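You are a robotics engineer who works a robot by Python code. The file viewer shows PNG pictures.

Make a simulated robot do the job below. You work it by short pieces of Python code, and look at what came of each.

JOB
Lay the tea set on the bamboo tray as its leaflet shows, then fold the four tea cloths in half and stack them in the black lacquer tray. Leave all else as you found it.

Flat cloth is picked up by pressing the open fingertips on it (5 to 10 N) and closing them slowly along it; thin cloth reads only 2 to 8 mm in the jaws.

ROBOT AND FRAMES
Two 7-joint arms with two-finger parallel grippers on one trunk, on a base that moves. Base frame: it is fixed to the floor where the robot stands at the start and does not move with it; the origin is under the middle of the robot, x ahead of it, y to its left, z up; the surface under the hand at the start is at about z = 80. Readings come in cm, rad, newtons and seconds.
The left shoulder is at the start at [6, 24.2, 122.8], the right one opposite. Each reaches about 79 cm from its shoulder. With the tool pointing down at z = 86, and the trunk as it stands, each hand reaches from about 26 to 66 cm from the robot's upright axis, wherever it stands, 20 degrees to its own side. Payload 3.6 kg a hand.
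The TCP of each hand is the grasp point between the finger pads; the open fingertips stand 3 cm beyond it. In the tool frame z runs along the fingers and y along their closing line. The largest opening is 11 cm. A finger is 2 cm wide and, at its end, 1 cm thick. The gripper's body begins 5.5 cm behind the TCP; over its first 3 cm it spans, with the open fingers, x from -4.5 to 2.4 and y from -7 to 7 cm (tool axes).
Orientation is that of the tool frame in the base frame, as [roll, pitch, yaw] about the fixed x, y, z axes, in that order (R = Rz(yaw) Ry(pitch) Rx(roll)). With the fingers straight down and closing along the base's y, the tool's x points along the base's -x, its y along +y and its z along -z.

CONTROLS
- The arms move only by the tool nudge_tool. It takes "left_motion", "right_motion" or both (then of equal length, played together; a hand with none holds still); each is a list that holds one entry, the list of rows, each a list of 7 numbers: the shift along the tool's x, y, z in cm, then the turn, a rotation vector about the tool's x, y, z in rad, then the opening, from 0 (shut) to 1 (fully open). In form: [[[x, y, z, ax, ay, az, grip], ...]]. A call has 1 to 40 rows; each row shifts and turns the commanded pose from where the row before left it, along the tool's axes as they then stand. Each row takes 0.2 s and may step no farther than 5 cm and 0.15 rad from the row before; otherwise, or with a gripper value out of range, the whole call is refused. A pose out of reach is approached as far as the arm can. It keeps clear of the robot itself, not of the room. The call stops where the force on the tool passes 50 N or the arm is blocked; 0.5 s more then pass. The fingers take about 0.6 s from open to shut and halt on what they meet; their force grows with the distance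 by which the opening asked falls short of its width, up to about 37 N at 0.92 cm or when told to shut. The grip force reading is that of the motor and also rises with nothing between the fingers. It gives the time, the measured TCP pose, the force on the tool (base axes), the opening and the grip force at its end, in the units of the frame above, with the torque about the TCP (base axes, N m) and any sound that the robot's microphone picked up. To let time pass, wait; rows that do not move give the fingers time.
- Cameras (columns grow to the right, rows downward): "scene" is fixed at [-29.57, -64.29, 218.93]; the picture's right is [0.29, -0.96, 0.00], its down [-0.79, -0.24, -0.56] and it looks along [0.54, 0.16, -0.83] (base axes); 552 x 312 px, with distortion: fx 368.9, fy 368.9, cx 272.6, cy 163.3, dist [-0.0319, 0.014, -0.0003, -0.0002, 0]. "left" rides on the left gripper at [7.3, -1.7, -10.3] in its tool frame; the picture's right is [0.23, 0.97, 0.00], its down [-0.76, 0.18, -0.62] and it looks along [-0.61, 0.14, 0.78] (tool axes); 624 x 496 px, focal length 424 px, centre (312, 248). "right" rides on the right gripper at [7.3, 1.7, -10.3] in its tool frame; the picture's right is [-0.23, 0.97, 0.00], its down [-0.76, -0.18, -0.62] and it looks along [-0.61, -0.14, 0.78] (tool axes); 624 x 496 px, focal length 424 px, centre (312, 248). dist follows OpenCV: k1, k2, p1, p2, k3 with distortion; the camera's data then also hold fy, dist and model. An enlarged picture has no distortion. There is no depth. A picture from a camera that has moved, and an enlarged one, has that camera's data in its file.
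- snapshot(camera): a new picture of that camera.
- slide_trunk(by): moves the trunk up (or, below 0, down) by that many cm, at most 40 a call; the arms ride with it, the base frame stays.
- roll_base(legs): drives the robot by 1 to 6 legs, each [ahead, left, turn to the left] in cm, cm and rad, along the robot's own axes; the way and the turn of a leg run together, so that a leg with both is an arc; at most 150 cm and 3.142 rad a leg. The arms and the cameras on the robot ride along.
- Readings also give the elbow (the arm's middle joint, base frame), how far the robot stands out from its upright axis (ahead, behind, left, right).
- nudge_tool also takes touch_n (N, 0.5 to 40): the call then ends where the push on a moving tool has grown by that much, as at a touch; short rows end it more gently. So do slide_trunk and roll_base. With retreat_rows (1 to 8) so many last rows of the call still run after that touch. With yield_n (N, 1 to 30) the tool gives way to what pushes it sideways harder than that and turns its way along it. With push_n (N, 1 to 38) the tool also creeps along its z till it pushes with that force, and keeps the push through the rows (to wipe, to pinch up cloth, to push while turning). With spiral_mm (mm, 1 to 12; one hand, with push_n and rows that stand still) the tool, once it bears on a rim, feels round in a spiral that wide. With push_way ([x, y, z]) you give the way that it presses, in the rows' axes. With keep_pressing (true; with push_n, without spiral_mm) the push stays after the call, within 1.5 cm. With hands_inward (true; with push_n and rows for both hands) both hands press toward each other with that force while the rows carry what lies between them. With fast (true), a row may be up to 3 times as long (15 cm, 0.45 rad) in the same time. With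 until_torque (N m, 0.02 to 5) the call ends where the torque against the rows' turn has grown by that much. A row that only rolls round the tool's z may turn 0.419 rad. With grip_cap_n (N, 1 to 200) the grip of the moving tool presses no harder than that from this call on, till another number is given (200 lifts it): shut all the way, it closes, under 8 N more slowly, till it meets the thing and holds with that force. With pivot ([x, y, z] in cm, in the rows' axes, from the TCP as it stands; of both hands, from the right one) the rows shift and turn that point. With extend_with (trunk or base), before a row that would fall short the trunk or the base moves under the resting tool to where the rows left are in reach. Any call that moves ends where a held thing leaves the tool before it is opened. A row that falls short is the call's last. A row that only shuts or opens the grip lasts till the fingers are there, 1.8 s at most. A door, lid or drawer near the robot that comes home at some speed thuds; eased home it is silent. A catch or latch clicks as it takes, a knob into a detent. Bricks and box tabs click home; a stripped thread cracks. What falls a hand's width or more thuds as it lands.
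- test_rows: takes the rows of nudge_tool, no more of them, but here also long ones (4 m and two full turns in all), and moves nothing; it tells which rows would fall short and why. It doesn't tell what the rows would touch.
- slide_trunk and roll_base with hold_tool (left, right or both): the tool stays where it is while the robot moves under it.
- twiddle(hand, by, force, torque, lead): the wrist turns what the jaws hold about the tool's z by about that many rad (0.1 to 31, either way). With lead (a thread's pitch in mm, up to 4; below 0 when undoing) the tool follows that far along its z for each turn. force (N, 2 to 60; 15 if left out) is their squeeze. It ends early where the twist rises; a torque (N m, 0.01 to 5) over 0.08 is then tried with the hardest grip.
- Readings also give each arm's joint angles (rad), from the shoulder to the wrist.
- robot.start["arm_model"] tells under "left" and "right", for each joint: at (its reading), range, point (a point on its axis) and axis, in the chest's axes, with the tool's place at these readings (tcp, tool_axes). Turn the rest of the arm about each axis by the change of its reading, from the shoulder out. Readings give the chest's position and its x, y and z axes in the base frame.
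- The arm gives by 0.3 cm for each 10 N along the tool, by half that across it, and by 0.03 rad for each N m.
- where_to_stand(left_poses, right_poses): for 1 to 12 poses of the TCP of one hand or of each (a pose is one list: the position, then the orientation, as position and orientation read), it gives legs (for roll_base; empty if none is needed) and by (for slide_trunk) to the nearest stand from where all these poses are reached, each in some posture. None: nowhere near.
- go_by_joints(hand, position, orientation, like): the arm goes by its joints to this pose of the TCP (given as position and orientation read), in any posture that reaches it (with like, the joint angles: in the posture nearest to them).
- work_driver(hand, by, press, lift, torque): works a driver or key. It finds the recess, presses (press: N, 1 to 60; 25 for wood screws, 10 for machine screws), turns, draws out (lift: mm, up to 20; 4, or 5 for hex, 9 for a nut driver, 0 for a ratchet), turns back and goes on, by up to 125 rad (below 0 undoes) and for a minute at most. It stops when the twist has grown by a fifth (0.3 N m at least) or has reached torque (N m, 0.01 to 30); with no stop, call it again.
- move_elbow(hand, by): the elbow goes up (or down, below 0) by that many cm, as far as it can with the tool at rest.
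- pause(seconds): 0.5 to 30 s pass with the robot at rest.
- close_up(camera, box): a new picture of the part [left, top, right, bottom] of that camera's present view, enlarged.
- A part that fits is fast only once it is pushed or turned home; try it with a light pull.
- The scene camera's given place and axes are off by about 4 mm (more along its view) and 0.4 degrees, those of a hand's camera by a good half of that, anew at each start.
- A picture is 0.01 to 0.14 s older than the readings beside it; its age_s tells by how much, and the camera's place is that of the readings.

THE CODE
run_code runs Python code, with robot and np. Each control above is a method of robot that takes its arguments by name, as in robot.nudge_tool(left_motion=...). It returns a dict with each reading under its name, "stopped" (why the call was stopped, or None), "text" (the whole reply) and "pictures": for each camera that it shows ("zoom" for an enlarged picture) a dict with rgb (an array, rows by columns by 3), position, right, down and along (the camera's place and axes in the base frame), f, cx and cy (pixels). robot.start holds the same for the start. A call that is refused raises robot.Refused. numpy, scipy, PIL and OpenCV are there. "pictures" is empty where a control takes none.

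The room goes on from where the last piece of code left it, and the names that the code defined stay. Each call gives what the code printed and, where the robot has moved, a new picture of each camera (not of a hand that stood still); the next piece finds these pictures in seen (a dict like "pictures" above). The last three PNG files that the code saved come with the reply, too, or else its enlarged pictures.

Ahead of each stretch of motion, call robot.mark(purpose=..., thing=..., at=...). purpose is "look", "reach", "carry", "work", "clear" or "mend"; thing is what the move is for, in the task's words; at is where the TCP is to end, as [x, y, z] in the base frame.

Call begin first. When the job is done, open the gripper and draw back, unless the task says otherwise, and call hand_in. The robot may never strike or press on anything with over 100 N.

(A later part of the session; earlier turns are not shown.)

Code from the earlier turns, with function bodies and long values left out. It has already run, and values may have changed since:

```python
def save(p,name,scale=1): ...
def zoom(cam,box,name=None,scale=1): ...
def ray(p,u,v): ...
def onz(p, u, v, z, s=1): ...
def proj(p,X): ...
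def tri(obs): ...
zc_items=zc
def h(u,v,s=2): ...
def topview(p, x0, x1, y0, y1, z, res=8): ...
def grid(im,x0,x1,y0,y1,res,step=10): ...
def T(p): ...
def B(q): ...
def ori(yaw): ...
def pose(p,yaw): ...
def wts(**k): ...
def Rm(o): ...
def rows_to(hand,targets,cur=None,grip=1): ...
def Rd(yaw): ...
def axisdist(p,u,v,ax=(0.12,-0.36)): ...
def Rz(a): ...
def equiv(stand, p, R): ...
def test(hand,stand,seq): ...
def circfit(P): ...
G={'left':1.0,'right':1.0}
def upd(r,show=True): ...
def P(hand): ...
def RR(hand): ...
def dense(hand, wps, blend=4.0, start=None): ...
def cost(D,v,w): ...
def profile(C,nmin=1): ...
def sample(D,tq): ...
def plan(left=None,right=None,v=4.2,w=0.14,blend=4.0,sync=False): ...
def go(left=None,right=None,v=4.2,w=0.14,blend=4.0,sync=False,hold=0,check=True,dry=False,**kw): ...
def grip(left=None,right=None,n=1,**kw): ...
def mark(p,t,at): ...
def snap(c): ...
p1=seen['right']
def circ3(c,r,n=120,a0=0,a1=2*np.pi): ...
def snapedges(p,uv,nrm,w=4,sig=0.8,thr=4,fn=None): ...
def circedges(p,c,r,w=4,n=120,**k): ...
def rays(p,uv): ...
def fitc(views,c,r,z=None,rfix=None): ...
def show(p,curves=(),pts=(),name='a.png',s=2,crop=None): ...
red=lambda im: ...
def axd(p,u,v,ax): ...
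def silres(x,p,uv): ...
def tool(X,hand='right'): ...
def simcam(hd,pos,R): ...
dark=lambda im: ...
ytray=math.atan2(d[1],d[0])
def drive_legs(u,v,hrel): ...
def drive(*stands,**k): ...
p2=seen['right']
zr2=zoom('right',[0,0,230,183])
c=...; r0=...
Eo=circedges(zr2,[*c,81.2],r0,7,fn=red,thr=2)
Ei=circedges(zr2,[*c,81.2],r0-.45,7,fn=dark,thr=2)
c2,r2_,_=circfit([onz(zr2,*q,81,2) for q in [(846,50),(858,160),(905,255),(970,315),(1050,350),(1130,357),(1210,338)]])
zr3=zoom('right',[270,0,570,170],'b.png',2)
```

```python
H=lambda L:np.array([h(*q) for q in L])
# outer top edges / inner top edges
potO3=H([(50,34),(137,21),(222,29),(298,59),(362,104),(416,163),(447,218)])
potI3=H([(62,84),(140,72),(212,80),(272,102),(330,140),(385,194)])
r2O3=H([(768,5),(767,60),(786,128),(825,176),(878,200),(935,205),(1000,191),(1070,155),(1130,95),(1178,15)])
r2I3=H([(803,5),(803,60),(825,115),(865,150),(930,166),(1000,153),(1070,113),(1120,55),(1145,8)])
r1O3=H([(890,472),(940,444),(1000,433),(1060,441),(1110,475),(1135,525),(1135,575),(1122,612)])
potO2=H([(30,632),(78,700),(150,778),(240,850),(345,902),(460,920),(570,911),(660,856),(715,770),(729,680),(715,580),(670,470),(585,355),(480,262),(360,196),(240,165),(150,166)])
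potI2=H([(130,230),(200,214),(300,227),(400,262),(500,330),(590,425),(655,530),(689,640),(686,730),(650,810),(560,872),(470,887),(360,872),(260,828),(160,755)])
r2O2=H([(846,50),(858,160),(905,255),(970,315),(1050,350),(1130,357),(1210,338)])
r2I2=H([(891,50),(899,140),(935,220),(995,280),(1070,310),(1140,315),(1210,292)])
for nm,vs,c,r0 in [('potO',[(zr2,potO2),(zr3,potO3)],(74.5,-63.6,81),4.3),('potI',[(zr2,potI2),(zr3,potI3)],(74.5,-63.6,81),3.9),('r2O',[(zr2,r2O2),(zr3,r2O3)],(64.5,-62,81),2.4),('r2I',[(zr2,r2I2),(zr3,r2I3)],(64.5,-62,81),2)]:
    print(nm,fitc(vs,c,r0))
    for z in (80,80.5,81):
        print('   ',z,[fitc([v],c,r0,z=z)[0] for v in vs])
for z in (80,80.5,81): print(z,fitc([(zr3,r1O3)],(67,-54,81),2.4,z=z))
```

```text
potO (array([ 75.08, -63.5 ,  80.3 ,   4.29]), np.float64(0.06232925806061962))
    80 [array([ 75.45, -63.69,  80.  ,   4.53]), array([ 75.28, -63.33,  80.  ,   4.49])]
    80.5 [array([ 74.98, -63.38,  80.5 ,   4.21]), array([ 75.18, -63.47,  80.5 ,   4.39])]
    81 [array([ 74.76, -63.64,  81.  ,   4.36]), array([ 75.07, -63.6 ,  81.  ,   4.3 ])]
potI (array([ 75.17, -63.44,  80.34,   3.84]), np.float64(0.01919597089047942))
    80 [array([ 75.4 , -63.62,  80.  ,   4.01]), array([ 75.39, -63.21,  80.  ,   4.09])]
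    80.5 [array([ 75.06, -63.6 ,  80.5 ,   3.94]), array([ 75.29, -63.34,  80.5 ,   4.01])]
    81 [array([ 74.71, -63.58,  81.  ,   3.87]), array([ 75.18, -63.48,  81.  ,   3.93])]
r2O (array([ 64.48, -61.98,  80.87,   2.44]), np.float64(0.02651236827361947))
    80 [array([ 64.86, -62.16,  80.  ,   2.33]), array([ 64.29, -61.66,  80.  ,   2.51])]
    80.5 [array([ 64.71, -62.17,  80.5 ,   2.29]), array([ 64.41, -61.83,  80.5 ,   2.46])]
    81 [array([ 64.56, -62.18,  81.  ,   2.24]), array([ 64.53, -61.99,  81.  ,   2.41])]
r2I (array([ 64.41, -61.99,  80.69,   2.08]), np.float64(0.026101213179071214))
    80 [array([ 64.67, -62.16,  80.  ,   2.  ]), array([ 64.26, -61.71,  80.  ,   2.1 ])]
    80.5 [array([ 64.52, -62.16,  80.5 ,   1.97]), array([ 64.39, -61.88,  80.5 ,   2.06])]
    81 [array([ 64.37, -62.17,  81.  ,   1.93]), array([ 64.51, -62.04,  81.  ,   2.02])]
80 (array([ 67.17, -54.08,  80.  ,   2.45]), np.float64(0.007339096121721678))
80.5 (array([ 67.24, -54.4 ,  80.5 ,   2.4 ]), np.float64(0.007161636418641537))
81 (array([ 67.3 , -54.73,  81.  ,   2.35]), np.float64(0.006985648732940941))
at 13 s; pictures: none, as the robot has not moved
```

```python
def down(hand,dz,step=0.35,touch=3,**k):
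    n=int(np.ceil(dz/step)); d=RR(hand).T@np.array([0,0,-step])
    r=robot.nudge_tool(**{hand+'_motion':[[[*map(float,d),0,0,0,G[hand]]]*n]},touch_n=touch,**k); return upd(r,hand)
go(right=[([75.0,-63.68,90],Rd(ytray)),([75.0,-63.68,86.6],)],v=3,blend=2)
down('right',2.2,0.3,2.5)
```

```text
t=14.1 stopped=None
 right p=[74.95, -63.7, 86.65] o=[-3.14, -0.002, -1.944] F=[-0.1, 0.6, -1.8] M=[-0.08, 0.01, 0.0] w=10.11 gf=22.0 elbow=[46.09, -63.22, 108.99] q=[0.686, 0.977, -0.346, 0.93, 1.571, -1.827, -0.553]
 base [9.04, -25.5, 0.421] chest [13.03, -23.82, 123.03]
t=15.7 stopped=stopped in row 6 (right hand): the force on the tool changed by as much as was asked; the commanded pose now lies on the row's line, as far along as the tool got
 right p=[75.03, -63.67, 85.5] o=[-3.14, 0.0, -1.944] F=[1.6, 0.7, -0.9] M=[0.02, -0.09, -0.01] w=10.11 gf=22.5 elbow=[46.3, -62.72, 108.61] q=[0.689, 0.956, -0.349, 0.892, 1.541, -1.789, -0.588]
 base [9.04, -25.5, 0.421] chest [13.01, -23.82, 123.03]
at 16 s; pictures: scene, right
```

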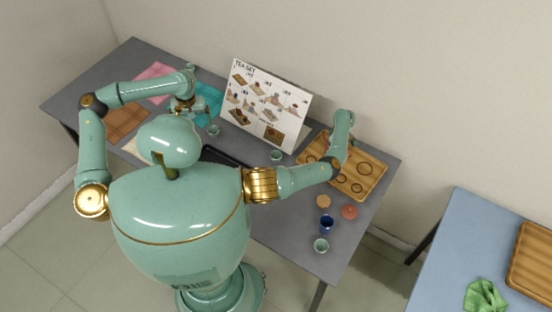

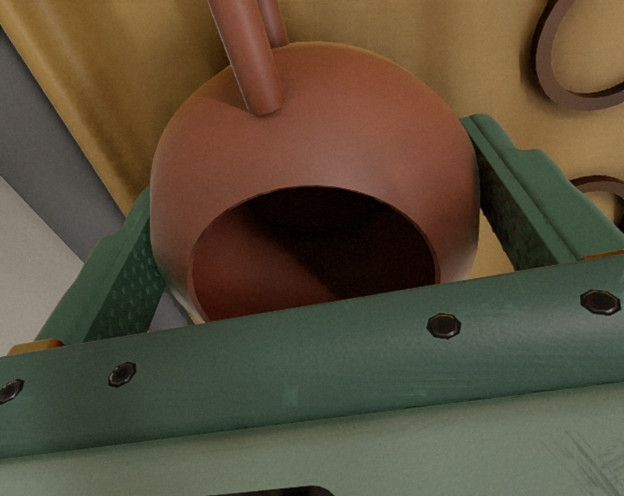

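```python
p4=seen['right']
zr4=zoom('right',[500,0,624,220],'b.png',2)
zs4=zoom('scene',[300,120,370,190],'c.png',2)
```

```text
at 16 s; pictures: b.png, c.png
```

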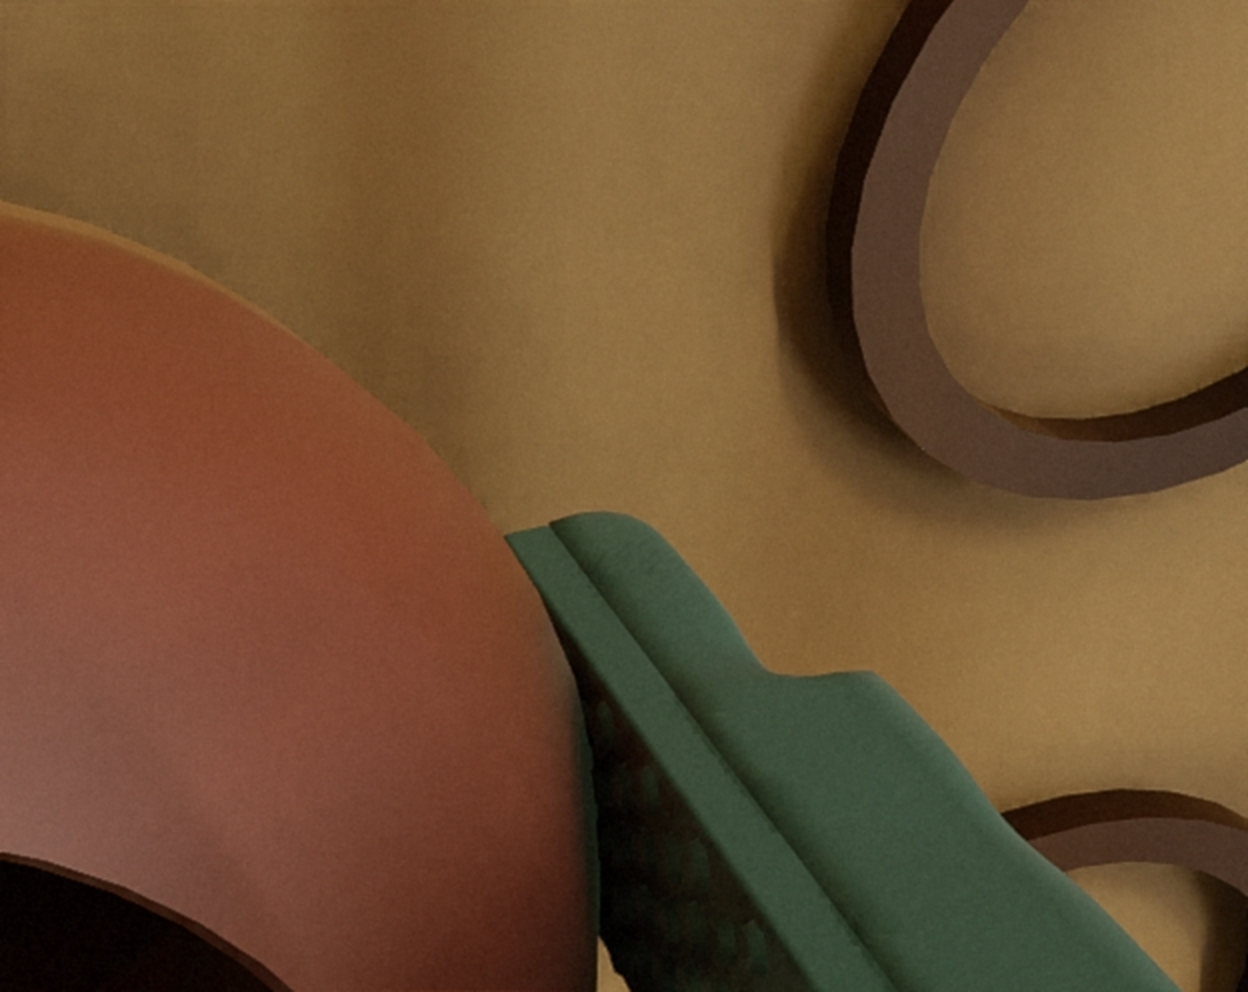

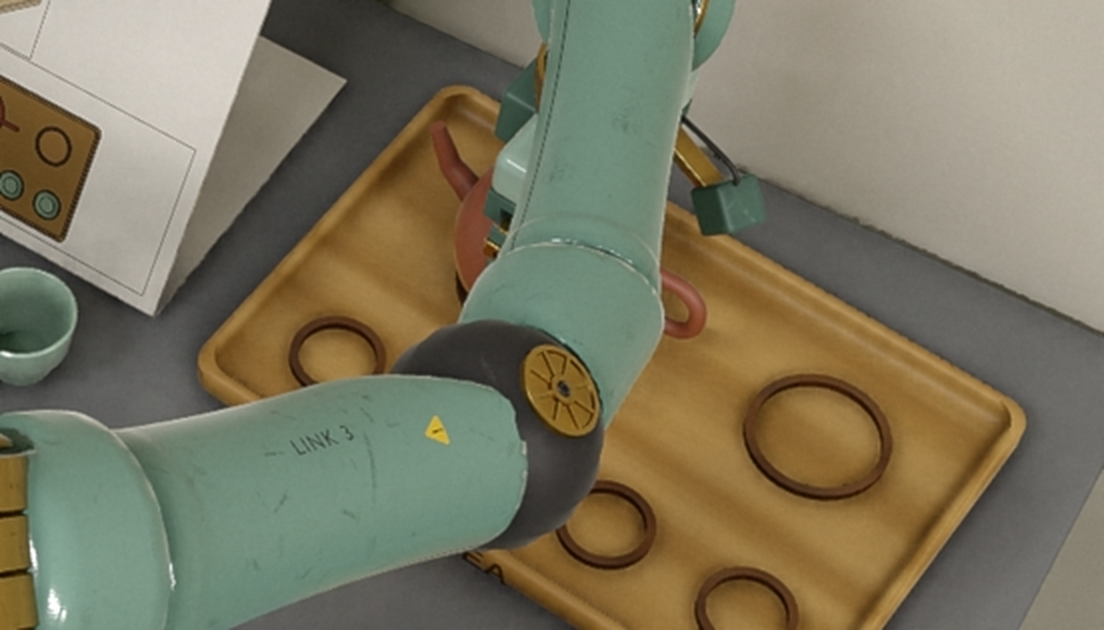

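```python
r2O4=H([(948,5),(905,78),(869,172),(851,260),(857,335),(884,405),(932,455),(1005,490),(1090,499),(1170,489),(1243,466)])
r2I4=H([(1022,5),(975,72),(938,155),(919,235),(926,315),(955,380),(1015,425),(1100,441),(1180,432),(1243,411)])
r2B4=H([(912,5),(870,80),(840,170),(826,240),(833,310)])
r2Bi4=H([(1020,415),(1080,419),(1150,406),(1243,368)])
xo,e=fitc([(zr3,r2O3),(zr4,r2O4)],(64.5,-62,81),2.4);print(xo,e)
xi,e=fitc([(zr3,r2I3),(zr4,r2I4)],(64.5,-62,81),2.0);print(xi,e)
for z in (80.6,80.8,81,81.2): print(z,fitc([(zr4,r2O4)],xo[:3],2.4,z=z)[0],fitc([(zr3,r2O3)],xo[:3],2.4,z=z)[0])
for z in np.arange(80.2,81,.1): print(round(z,1),[round(np.mean([np.linalg.norm(onz(zr4,*q,z)[:2]-x[:2])-x[3] for q in L]),3) for L,x in((r2B4,xo),(r2Bi4,xi))])
```

```text
[ 64.76 -62.13  81.53   2.36] 0.026128380518743555
[ 64.69 -62.02  81.33   1.95] 0.013773337224304738
80.6 [ 64.41 -61.61  80.6    2.5 ] [ 64.43 -61.86  80.6    2.45]
80.8 [ 64.49 -61.72  80.8    2.47] [ 64.48 -61.93  80.8    2.43]
81 [ 64.57 -61.83  81.     2.44] [ 64.53 -61.99  81.     2.41]
81.2 [ 64.66 -61.94  81.2    2.4 ] [ 64.58 -62.06  81.2    2.39]
80.2 [np.float64(-0.365), np.float64(0.304)]
80.3 [np.float64(-0.325), np.float64(0.252)]
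80.4 [np.float64(-0.285), np.float64(0.202)]
80.5 [np.float64(-0.245), np.float64(0.153)]
80.6 [np.float64(-0.204), np.float64(0.105)]
80.7 [np.float64(-0.162), np.float64(0.059)]
80.8 [np.float64(-0.121), np.float64(0.014)]
80.9 [np.float64(-0.078), np.float64(-0.029)]
at 16 s; pictures: none, as the robot has not moved
```

```python
sO1=np.array([(66,216),(48,220),(36,230),(31,245),(34,260),(44,274),(57,284),(85,217),(100,221)],float)
sO2=np.array([(492,113),(503,100),(520,89),(545,81),(570,81),(590,90),(602,107),(604,125),(598,145),(586,163),(575,174)],float)
for z in (83,83.5,84,84.5,85): print(z,fitc([(p1,sO1)],(52,-45,84),3.3,z=z)[0],fitc([(p2,sO2)],(52,-45,84),3.3,z=z)[0])
print(fitc([(p1,sO1),(p2,sO2)],(52,-45,84),3.3))
lum=lambda im: im.mean(2)
for nm,p,c,r0,z in [('str',zc_items,(52.1,-44.35),3.4,84),('caddy',zc_items,(35.85,-66.32),3.0,88),('cupB',zc_items,(27.58,-66.57),2.7,84),('cadlid',zc_items,(47.85,-63.17),3,82),('potlid',zc_items,(46.5,-74.6),3.5,81)]:
    E=circedges(p,[*c,z],r0,3,thr=3); print(nm,fitc([(p,E)],[*c,z],r0,z=z))
show(zc_items,[circ3((52.1,-44.35,84),3.4),circ3((35.85,-66.32,88),3),circ3((27.58,-66.57,84),2.7),circ3((47.85,-63.17,82),3),circ3((46.5,-74.6,81),3.5)])
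```

```text
83 [ 52.08 -45.41  83.     3.62] [ 51.62 -45.49  83.     3.79]
83.5 [ 51.58 -45.64  83.5    3.53] [ 51.73 -45.84  83.5    3.71]
84 [ 51.09 -45.87  84.     3.44] [ 51.88 -46.2   84.     3.67]
84.5 [ 50.6  -46.11  84.5    3.35] [ 51.98 -46.55  84.5    3.59]
85 [ 50.1  -46.34  85.     3.27] [ 52.07 -46.9   85.     3.51]
(array([ 51.66, -45.63,  83.21,   3.75]), np.float64(0.02107748740258697))
str (array([ 52.15, -44.36,  84.  ,   3.63]), np.float64(0.009377297919800798))
caddy (array([ 35.83, -66.25,  88.  ,   2.81]), np.float64(0.03156695623135053))
cupB (array([ 27.56, -66.61,  84.  ,   2.69]), np.float64(0.03771531121774885))
cadlid (array([ 47.96, -63.12,  82.  ,   2.97]), np.float64(0.023730778753838333))
potlid (array([ 46.47, -74.54,  81.  ,   3.51]), np.float64(0.013373366882993398))
at 16 s; pictures: a.png
```

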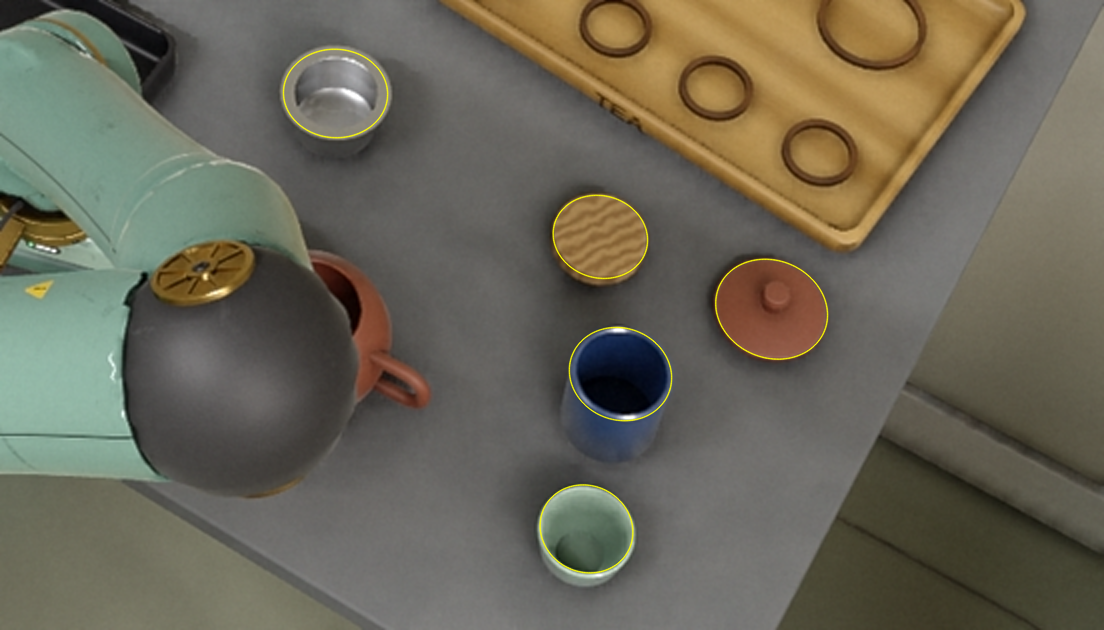

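```python
mark('clear','teapot',[75.0,-63.7,92])
grip(right=1.0)
POT=np.array([75.14,-63.51,87.7])
mark('reach','strainer',[52.0,-46,91])
p=P('right')
go(right=[(p+[0,0,9.5],Rd(ytray),1.0),([56,-49,94],None,0.9),([52.0,-46.0,91],None,0.85)],blend=3.5)
```

```text
t=16.3 stopped=None
 right p=[74.95, -63.73, 85.49] o=[-3.14, 0.0, -1.944] F=[-0.1, 0.2, -0.3] M=[-0.02, -0.01, -0.01] w=11.0 gf=0.1 elbow=[46.22, -62.7, 108.6] q=[0.688, 0.958, -0.349, 0.894, 1.543, -1.791, -0.586]
 base [9.03, -25.5, 0.421] chest [12.99, -23.84, 123.03]
t=19.1 stopped=None
 right p=[52.06, -45.92, 91.05] o=[-3.14, -0.002, -1.951] F=[0.2, 0.1, 0.2] M=[-0.02, 0.03, 0.0] w=9.44 gf=0.0 elbow=[39.3, -71.49, 114.6] q=[0.103, 1.335, -0.367, 2.286, 1.686, -1.752, 0.555]
 base [9.04, -25.5, 0.421] chest [12.96, -23.84, 123.13]
at 19 s; pictures: scene, right
```

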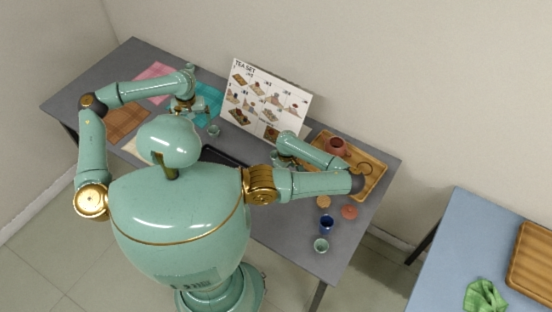

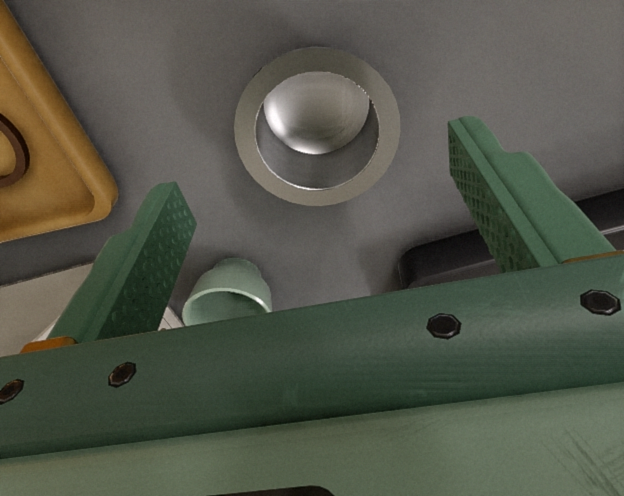

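```python
p5=seen['right']
def fit1(p,pts,z,w=3,**k):
    c,r0,_=circfit([onz(p,*q,z) for q in pts]); E=circedges(p,[*c,z],r0,w,**k); x,e=fitc([(p,E)],[*c,z],r0,z=z); return x,e,E
x,e,E5=fit1(p5,[(235,125),(317,47),(400,122),(318,206),(260,68),(378,180)],84,thr=2); print(x,e)
xi,e,E5i=fit1(p5,[(255,130),(317,71),(379,126),(318,189)],84,thr=2); print(xi,e)
x2,e,E2=fit1(p2,sO2,84,thr=6); 
E2=E2[np.array([min(np.linalg.norm(sO2-q,axis=1))<14 for q in E2])]
print(fitc([(p5,E5),(p2,E2)],x[:3],x[3]))
for z in (83,83.5,84,84.5): print(fitc([(p5,E5)],x[:3],x[3],z=z)[0],fitc([(p2,E2)],x[:3],x[3],z=z)[0])
show(p5,[circ3(x[:3],x[3]),circ3([x[0],x[1],80.15],xi[3])],[E5,E5i],'a.png',3,crop=(200,20,440,230))
zs5=zoom('scene',[315,130,360,170],'c.png',2)
```

```text
[ 51.95 -45.77  84.     3.56] 0.008973666920297774
[ 51.92 -45.82  84.     2.64] 0.007588012462879989
(array([ 52.15, -45.48,  83.19,   3.73]), np.float64(0.016972705769643603))
[ 52.2  -45.41  83.     3.76] [ 51.53 -45.61  83.     3.68]
[ 52.07 -45.59  83.5    3.66] [ 51.63 -45.95  83.5    3.61]
[ 51.95 -45.77  84.     3.56] [ 51.74 -46.3   84.     3.53]
[ 51.83 -45.95  84.5    3.45] [ 51.84 -46.65  84.5    3.45]
at 19 s; pictures: a.png, c.png
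```

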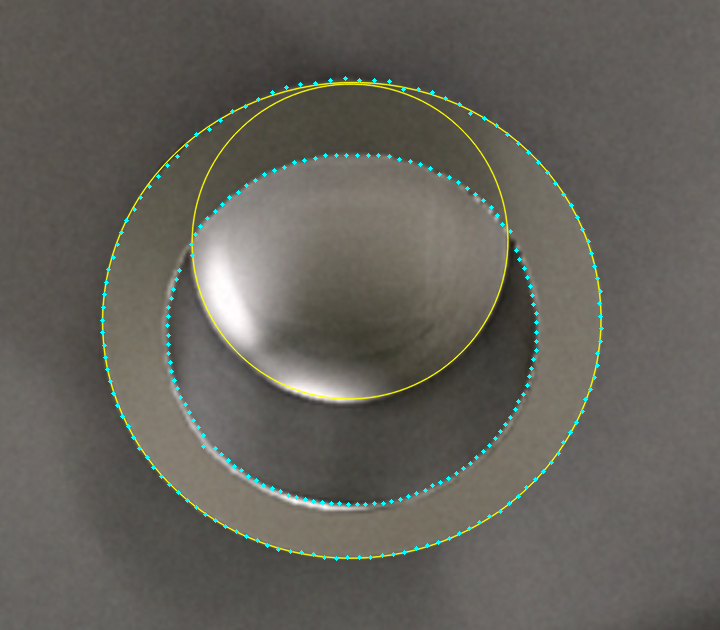

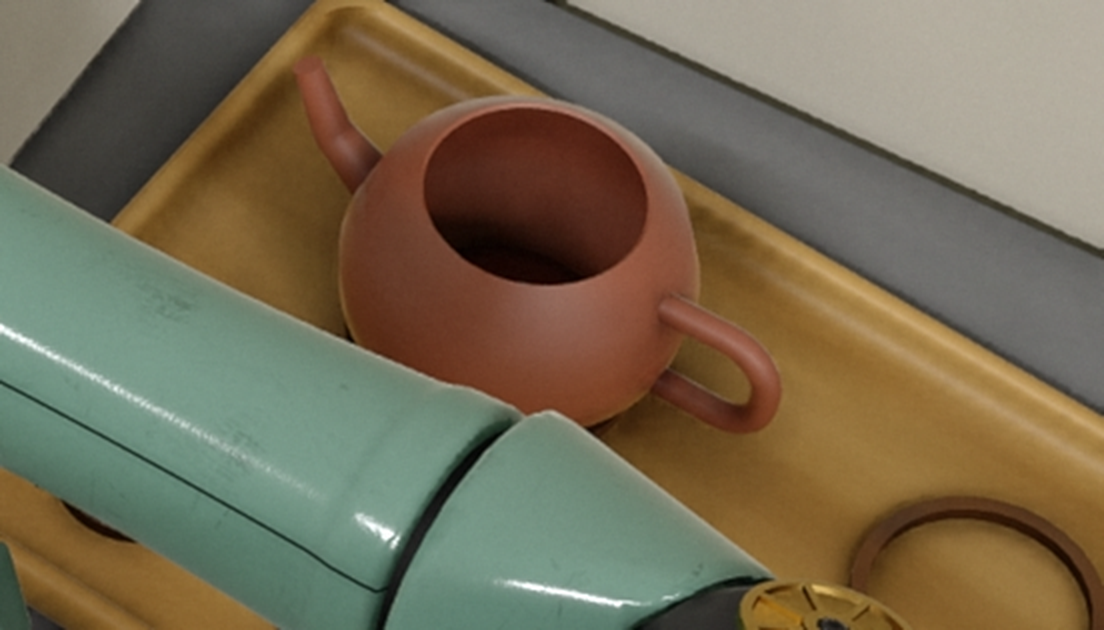

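```python
mark('reach','strainer',[52.05,-45.6,86.0])
go(right=[([52.05,-45.6,88],Rd(ytray),0.8),([52.05,-45.6,86.0],None,0.77)],v=2.5,blend=1)
grip(right=0.0,grip_cap_n=12)
```

```text
t=20.4 stopped=None
 right p=[52.02, -45.55, 85.98] o=[3.14, -0.004, -1.95] F=[-0.1, 0.1, -0.2] M=[-0.01, -0.01, 0.0] w=8.44 gf=0.0 elbow=[38.31, -70.38, 110.59] q=[0.077, 1.208, -0.435, 2.189, 1.529, -1.721, 0.49]
 base [9.04, -25.5, 0.421] chest [12.95, -23.84, 123.13]
t=21.8 stopped=None
 right p=[52.11, -45.6, 86.01] o=[3.142, 0.0, -1.949] F=[0.1, 0.0, 0.2] M=[0.02, 0.03, 0.0] w=7.12 gf=10.4 elbow=[38.3, -70.39, 110.69] q=[0.075, 1.21, -0.433, 2.189, 1.524, -1.716, 0.487]
 base [9.04, -25.5, 0.421] chest [12.95, -23.85, 123.13]
at 22 s; pictures: scene, right
```

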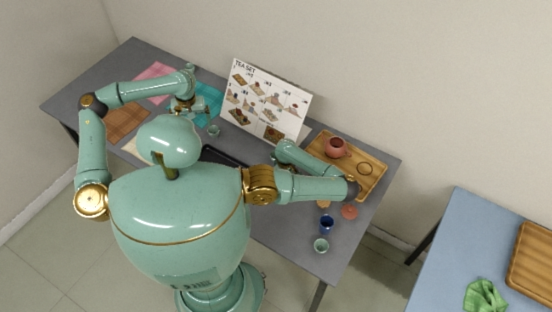

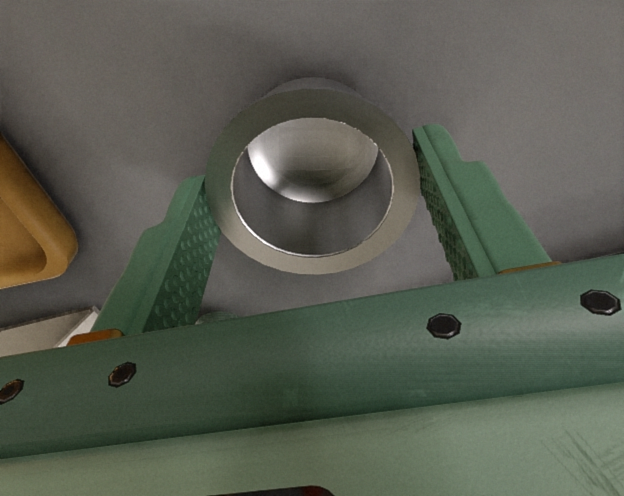

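```python
pg5=seen['right']
mark('carry','strainer',[75.1,-63.6,90.5])
p=P('right')
go(right=[(p+[0,0,7],),([66,-56.6,99],),([75.05,-63.65,97.5],)],blend=4)
```

```text
t=24.5 stopped=None
 right p=[75.01, -63.66, 97.33] o=[3.138, 0.005, -1.948] F=[0.1, 0.3, -0.1] M=[-0.03, 0.02, 0.01] w=7.12 gf=10.2 elbow=[46.31, -65.29, 112.81] q=[0.78, 1.093, -0.311, 1.107, 1.817, -2.175, -0.291]
 base [9.04, -25.49, 0.421] chest [12.97, -23.85, 123.09]
at 24 s; pictures: scene, right
```

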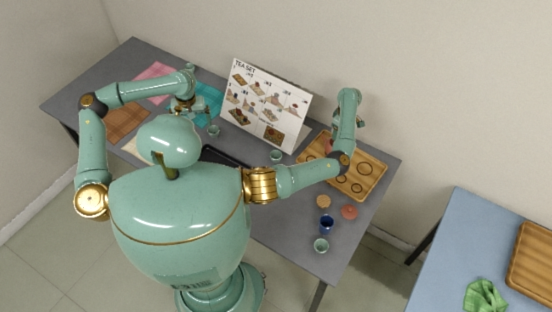

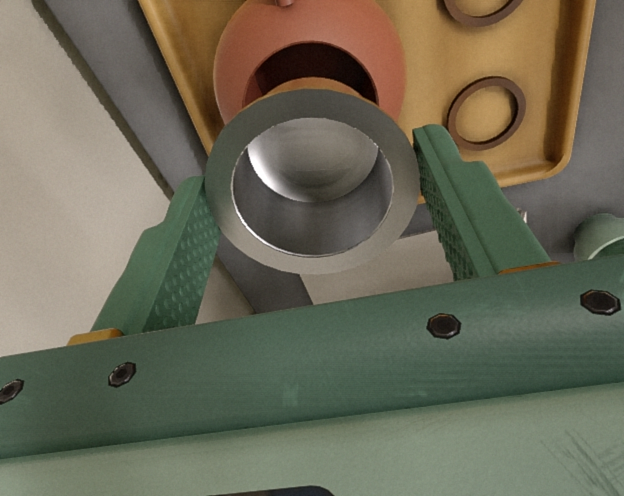

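```python
p6=seen['right']
zt=P('right')[2]
x,e,E=fit1(p6,[(205,180),(312,89),(419,180),(312,273),(240,113),(390,245)],zt-2.3,thr=3); xs,e=fitc([(p6,E)],x[:3],3.6,rfix=3.6); print('flange',xs,e,tool(xs[:3]))
Er=circedges(p6,POT,3.13,5,n=200,fn=red,thr=6); Er=Er[Er[:,1]<100]
xr,e=fitc([(p6,Er)],POT,3.13,rfix=3.13); print('rim',xr,e,tool(xr[:3])); print(fitc([(p6,Er)],POT,3.13,z=87.7))
x,e,E1_=fit1(p6,[(448,122),(495,76),(526,105),(480,150),(465,88)],81.25,thr=5,fn=red); print('r1',x,e)
show(p6,[circ3(xs[:3],3.6),circ3(xr[:3],3.13),circ3(xs[:3]-[0,0,3.8],2.8),circ3(x[:3],x[3])],[Er],'a.png',3,crop=(190,0,560,290))
```

```text
flange [ 75.04 -63.63  95.23   3.6 ] 0.010224843573001241 [-0.03 -0.03  2.1 ]
rim [ 74.99 -63.71  88.25   3.13] 0.006846987774542956 [ 0.1  -0.03  9.08]
(array([ 75.11, -63.54,  87.7 ,   3.22]), np.float64(0.007123313731731029))
r1 [ 67.49 -55.08  81.25   2.46] 0.01701708080075104
at 24 s; pictures: a.png
```

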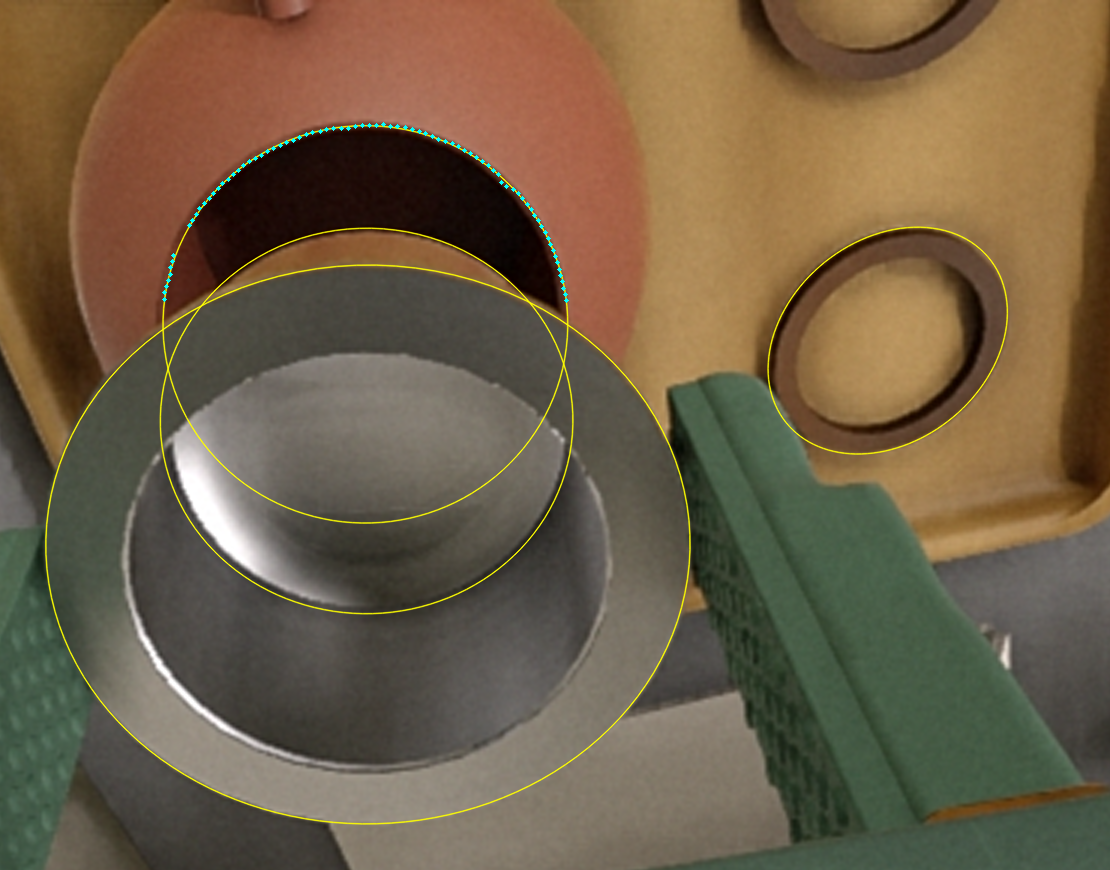

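```python
go(right=[([75.05,-63.62,94.5],Rd(ytray)),([75.05,-63.62,91.4],)],v=2.0,blend=1)
down('right',1.5,0.25,2.0)
```

```text
t=25.8 stopped=None
 right p=[75.1, -63.56, 91.4] o=[-3.138, -0.002, -1.946] F=[0.1, -0.2, -0.3] M=[0.04, 0.02, 0.01] w=7.12 gf=10.7 elbow=[46.09, -64.19, 110.39] q=[0.705, 1.025, -0.304, 1.031, 1.658, -1.988, -0.431]
 base [9.04, -25.5, 0.421] chest [12.98, -23.85, 123.09]
t=27.5 stopped=stopped in row 6 (right hand): the force on the tool changed by as much as was asked; the commanded pose now lies on the row's line, as far along as the tool got
 right p=[75.05, -63.58, 90.57] o=[-3.14, -0.002, -1.946] F=[-0.3, 0.3, 0.0] M=[-0.05, -0.04, 0.0] w=7.12 gf=10.2 elbow=[46.1, -64.0, 110.11] q=[0.7, 1.016, -0.305, 1.014, 1.639, -1.962, -0.452]
 base [9.04, -25.5, 0.421] chest [12.96, -23.83, 123.09]
at 27 s; pictures: scene, right
```

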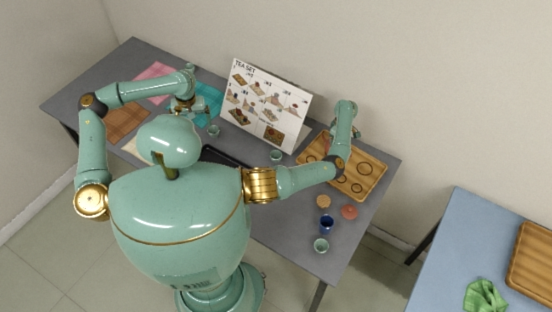

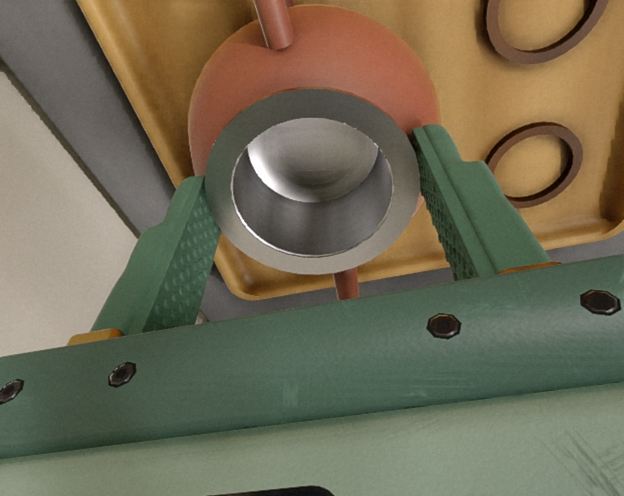

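```python
p7=seen['right']
mark('clear','strainer',[75.05,-63.6,95])
grip(right=0.78)
mark('reach','teapot lid',[46.3,-75.9,90])
p=P('right')
go(right=[(p+[0,0,5.5],None,0.78),([52,-73.5,95],None,0.5),([46.3,-75.9,91],None,0.4)],blend=3)
```

```text
t=28.0 stopped=None
 right p=[75.13, -63.6, 90.53] o=[-3.14, -0.002, -1.946] F=[-0.1, 0.4, 0.3] M=[-0.06, 0.01, 0.0] w=8.53 gf=0.0 elbow=[46.09, -63.9, 110.1] q=[0.702, 1.012, -0.305, 1.009, 1.635, -1.962, -0.456]
 base [9.04, -25.5, 0.421] chest [12.98, -23.85, 123.09]
t=31.0 stopped=None
 right p=[46.24, -75.79, 91.0] o=[-3.141, -0.003, -1.944] F=[-0.1, 0.4, -0.1] M=[-0.05, -0.01, 0.0] w=4.64 gf=0.1 elbow=[32.5, -72.67, 135.29] q=[0.443, 2.094, -1.485, 1.901, 2.154, -0.527, -1.089]
 base [9.04, -25.5, 0.421] chest [12.94, -23.84, 123.09]
at 31 s; pictures: scene, right
```

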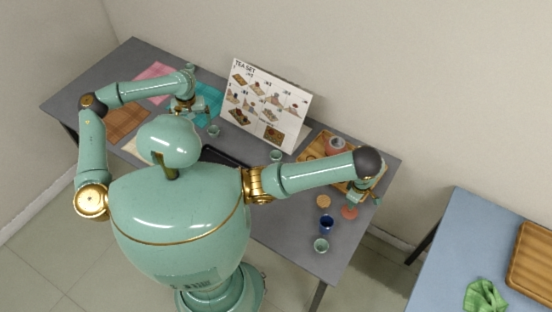

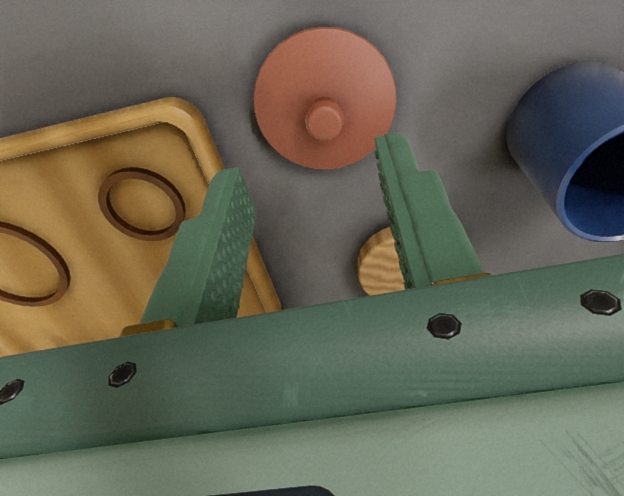

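```python
p8=seen['right']
zl8=zoom('right',[240,15,410,180])
sat=lambda im: -(im[...,0]-im[...,1])
x,e,E=fit1(p8,[(254,100),(325,27),(396,95),(325,168)],81,thr=2,fn=sat); print(x,e)
E=circedges(zl8,x[:3],x[3],6,thr=1.5,fn=sat)
xl,e=fitc([(zl8,E)],x[:3],3.5,rfix=3.51); print('disc',xl,e)
for z in (80.6,81,81.4,81.8): print(fitc([(zl8,E)],x[:3],3.5,z=z)[0])
print('knob',axd(p8,323.5,122.5,xl), axd(zc_items,*h(777,293),(46.47,-74.54)))
show(zl8,[circ3(xl[:3],xl[3])],[],'a.png')
zs8=zoom('scene',[315,130,360,170],'c.png',2)
```

```text
[ 45.66 -75.67  81.     3.42] 0.006806730726276022
disc [ 45.76 -75.47  80.42   3.51] 0.008411263694917182
[ 45.72 -75.53  80.6    3.48]
[ 45.65 -75.65  81.     3.41]
[ 45.58 -75.78  81.4    3.34]
[ 45.51 -75.9   81.8    3.28]
knob (np.float64(0.11246355823220966), array([ 45.85, -75.53,  82.59])) (np.float64(0.06478404264147856), array([ 46.46, -74.6 ,  83.14]))
at 31 s; pictures: a.png, c.png
```

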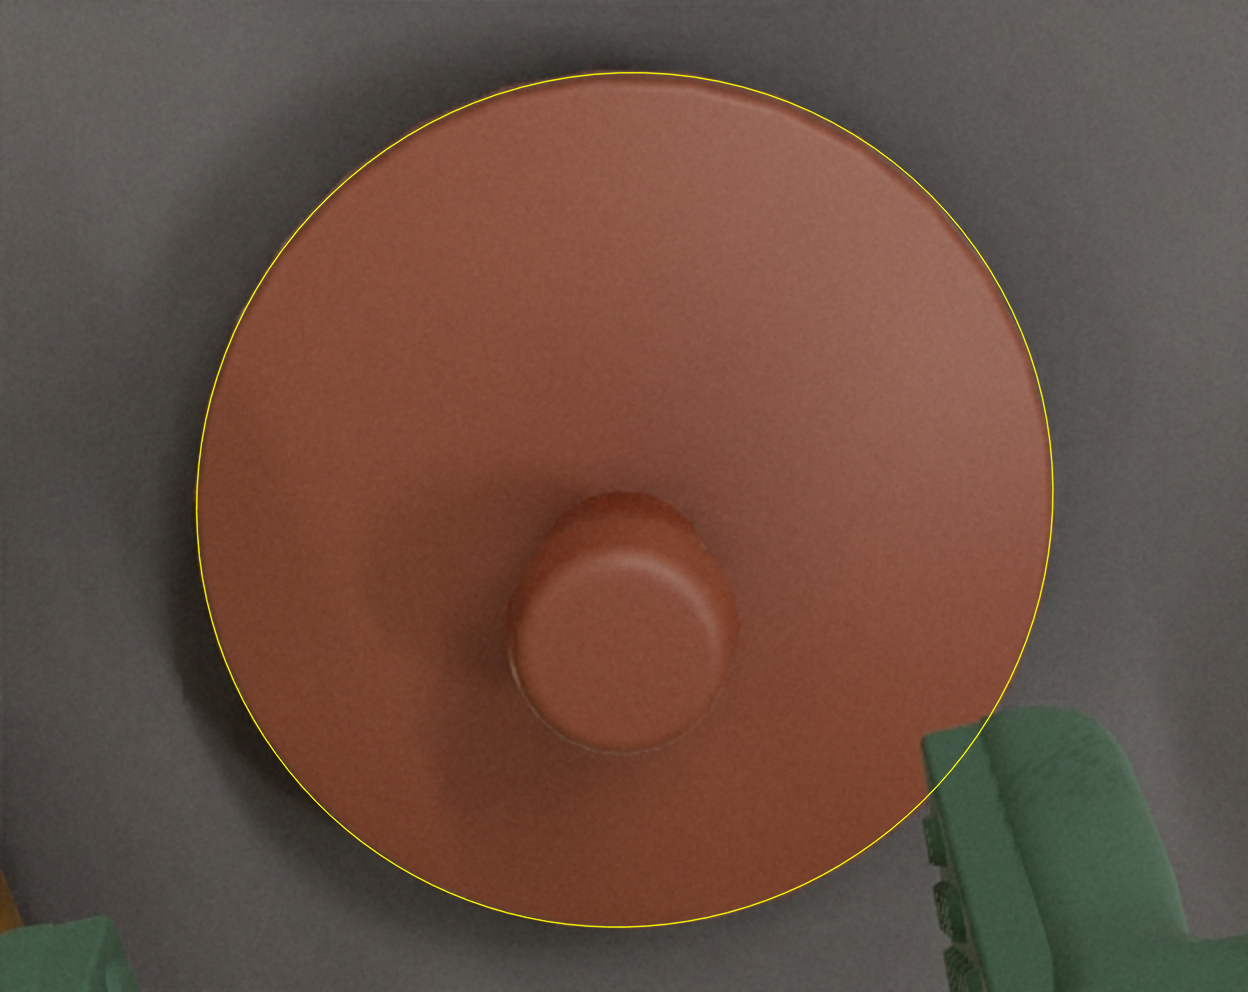

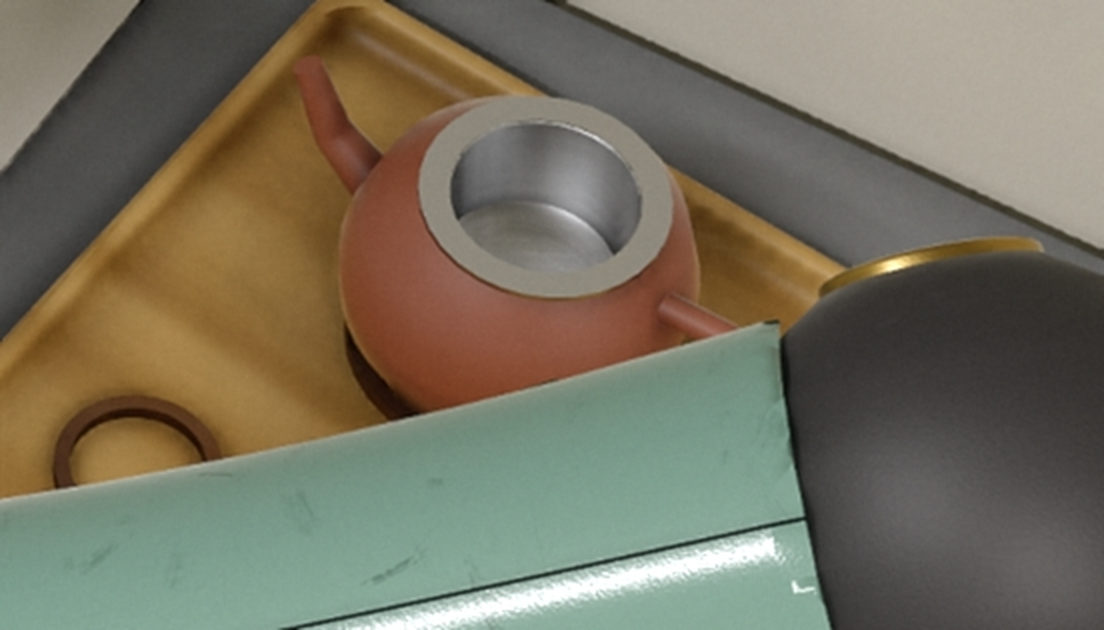

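```python
mark('reach','teapot lid',[45.82,-75.47,84.6])
go(right=[([45.82,-75.47,87.5],Rd(ytray),0.33),([45.82,-75.47,84.6],None,0.3)],v=2.5,blend=1.5)
grip(right=0.0,grip_cap_n=15)
```

```text
t=32.3 stopped=None
 right p=[45.84, -75.49, 84.58] o=[3.142, 0.0, -1.95] F=[-0.1, 0.0, 0.1] M=[0.0, -0.01, 0.0] w=3.44 gf=0.0 elbow=[35.19, -73.6, 130.5] q=[0.375, 1.916, -1.518, 1.806, 2.014, -0.386, -1.021]
 base [9.04, -25.5, 0.421] chest [12.95, -23.85, 123.09]
t=34.0 stopped=None
 right p=[45.84, -75.52, 84.63] o=[3.14, 0.0, -1.95] F=[-0.7, -0.1, 1.5] M=[-0.02, 0.03, 0.0] w=1.6 gf=12.4 elbow=[35.19, -73.6, 130.5] q=[0.375, 1.918, -1.517, 1.805, 2.018, -0.391, -1.021]
 base [9.04, -25.5, 0.421] chest [12.95, -23.84, 123.09]
at 34 s; pictures: scene, right
```

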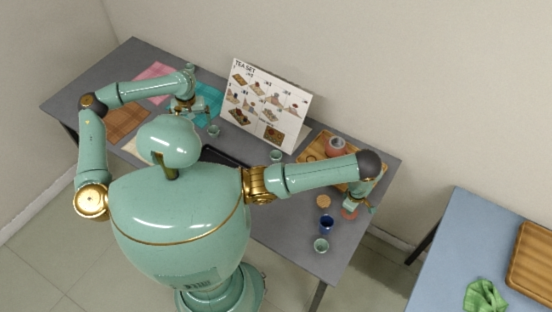

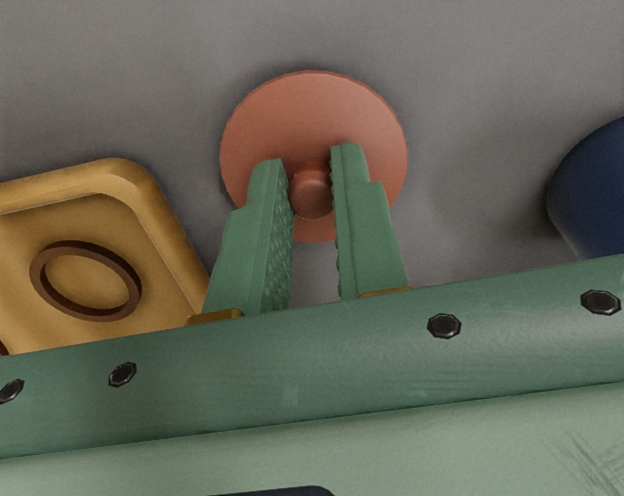

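```python
p9=seen['right']
mark('carry','teapot lid',[74.95,-63.9,92])
p=P('right')
go(right=[(p+[0,0,7],),([62,-69.5,98],),([74.95,-63.9,97],)],blend=4)
```

```text
t=36.8 stopped=None
 right p=[74.91, -63.93, 97.04] o=[-3.136, -0.002, -1.952] F=[-0.4, 0.1, -0.1] M=[-0.02, -0.05, -0.02] w=1.6 gf=12.0 elbow=[48.49, -64.61, 128.29] q=[-0.899, 2.028, 0.339, 1.117, 2.508, -1.264, -0.717]
 base [9.04, -25.5, 0.421] chest [13.02, -23.83, 123.02]
at 37 s; pictures: scene, right
```

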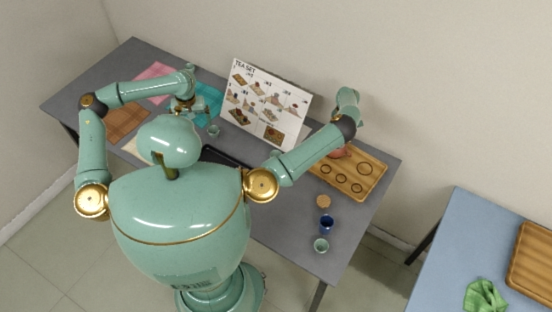

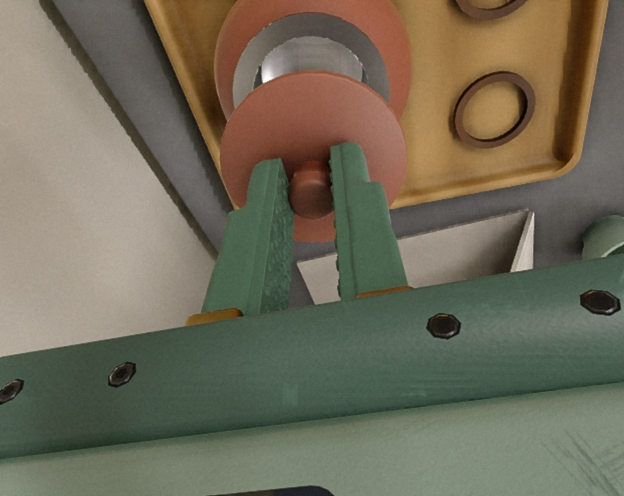

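```python
p10=seen['right']; zt=P('right')[2]
x,e,E=fit1(p10,[(233,88),(250,42),(305,13),(360,30),(388,80)],88,thr=3,fn=lambda im:im[...,0]-im[...,1]); E=E[E[:,1]<98]
xf,e=fitc([(p10,E)],x[:3],3.6,rfix=3.6); print('flange',xf,e,tool(xf[:3])); print(fitc([(p10,E)],x[:3],3.6,z=88))
x,e,El=fit1(p9,[(220,155),(313,70),(408,155),(313,241),(243,95),(385,97)],80.8,thr=3,fn=sat)
xl,e=fitc([(p9,El)],x[:3],3.5,rfix=3.51); print('lid on table',xl,e)
print(fitc([(p9,El),(zl8,circedges(zl8,[45.76,-75.47,80.42],3.51,6,thr=1.5,fn=sat))],xl[:3],3.5))
E2=circedges(p10,[74.91,-63.93,zt-4],3.51,5,thr=4)
xl2,e=fitc([(p10,E2)],[74.91,-63.93,zt-4],3.5,rfix=3.51); print('lid',xl2,e,tool(xl2[:3]))
show(p10,[circ3(xf[:3],3.6),circ3(xl2[:3],3.51)],[E],'a.png',3,crop=(190,0,560,290))
```

```text
flange [ 74.64 -64.58  87.77   3.6 ] 0.007135718734255558 [0.69 0.06 9.27]
(array([ 74.59, -64.65,  88.  ,   3.56]), np.float64(0.00709289065624219))
lid on table [ 45.84 -75.49  80.55   3.51] 0.010887784284156599
(array([ 45.65, -75.7 ,  81.08,   3.39]), np.float64(0.017235285054543636))
lid [ 74.95 -63.94  93.     3.51] 0.031388965783982536 [-0.01 -0.02  4.04]
at 37 s; pictures: a.png
```

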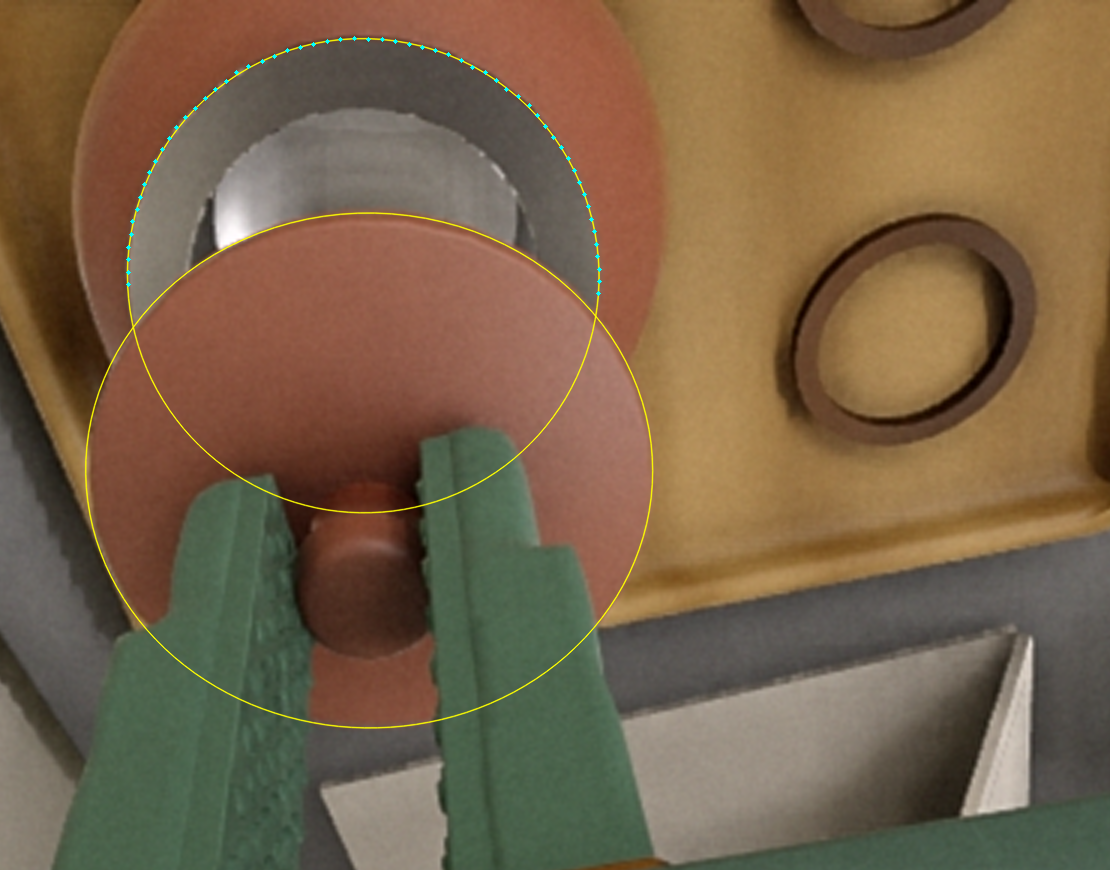

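```python
go(right=[([74.62,-64.55,95],Rd(ytray)),([74.62,-64.55,93.3],)],v=2.0,blend=1)
pp=snap('right'); E=circedges(pp,xf[:3],3.6,5,n=240,thr=3,fn=lambda im:im[...,0]-im[...,1]); print(len(E))
show(pp,[circ3(xf[:3],3.6)],[],'a.png',3,crop=(190,0,560,290))
```

```text
t=37.6 stopped=None
 right p=[74.65, -64.58, 93.29] o=[3.14, 0.005, -1.95] F=[0.0, -0.1, -0.2] M=[0.02, 0.01, 0.01] w=1.6 gf=11.9 elbow=[49.2, -64.19, 126.32] q=[-1.045, 2.03, 0.389, 1.065, 2.532, -1.178, -0.799]
 base [9.04, -25.49, 0.421] chest [13.03, -23.82, 123.02]
122
at 38 s; pictures: scene, right, a.png
```

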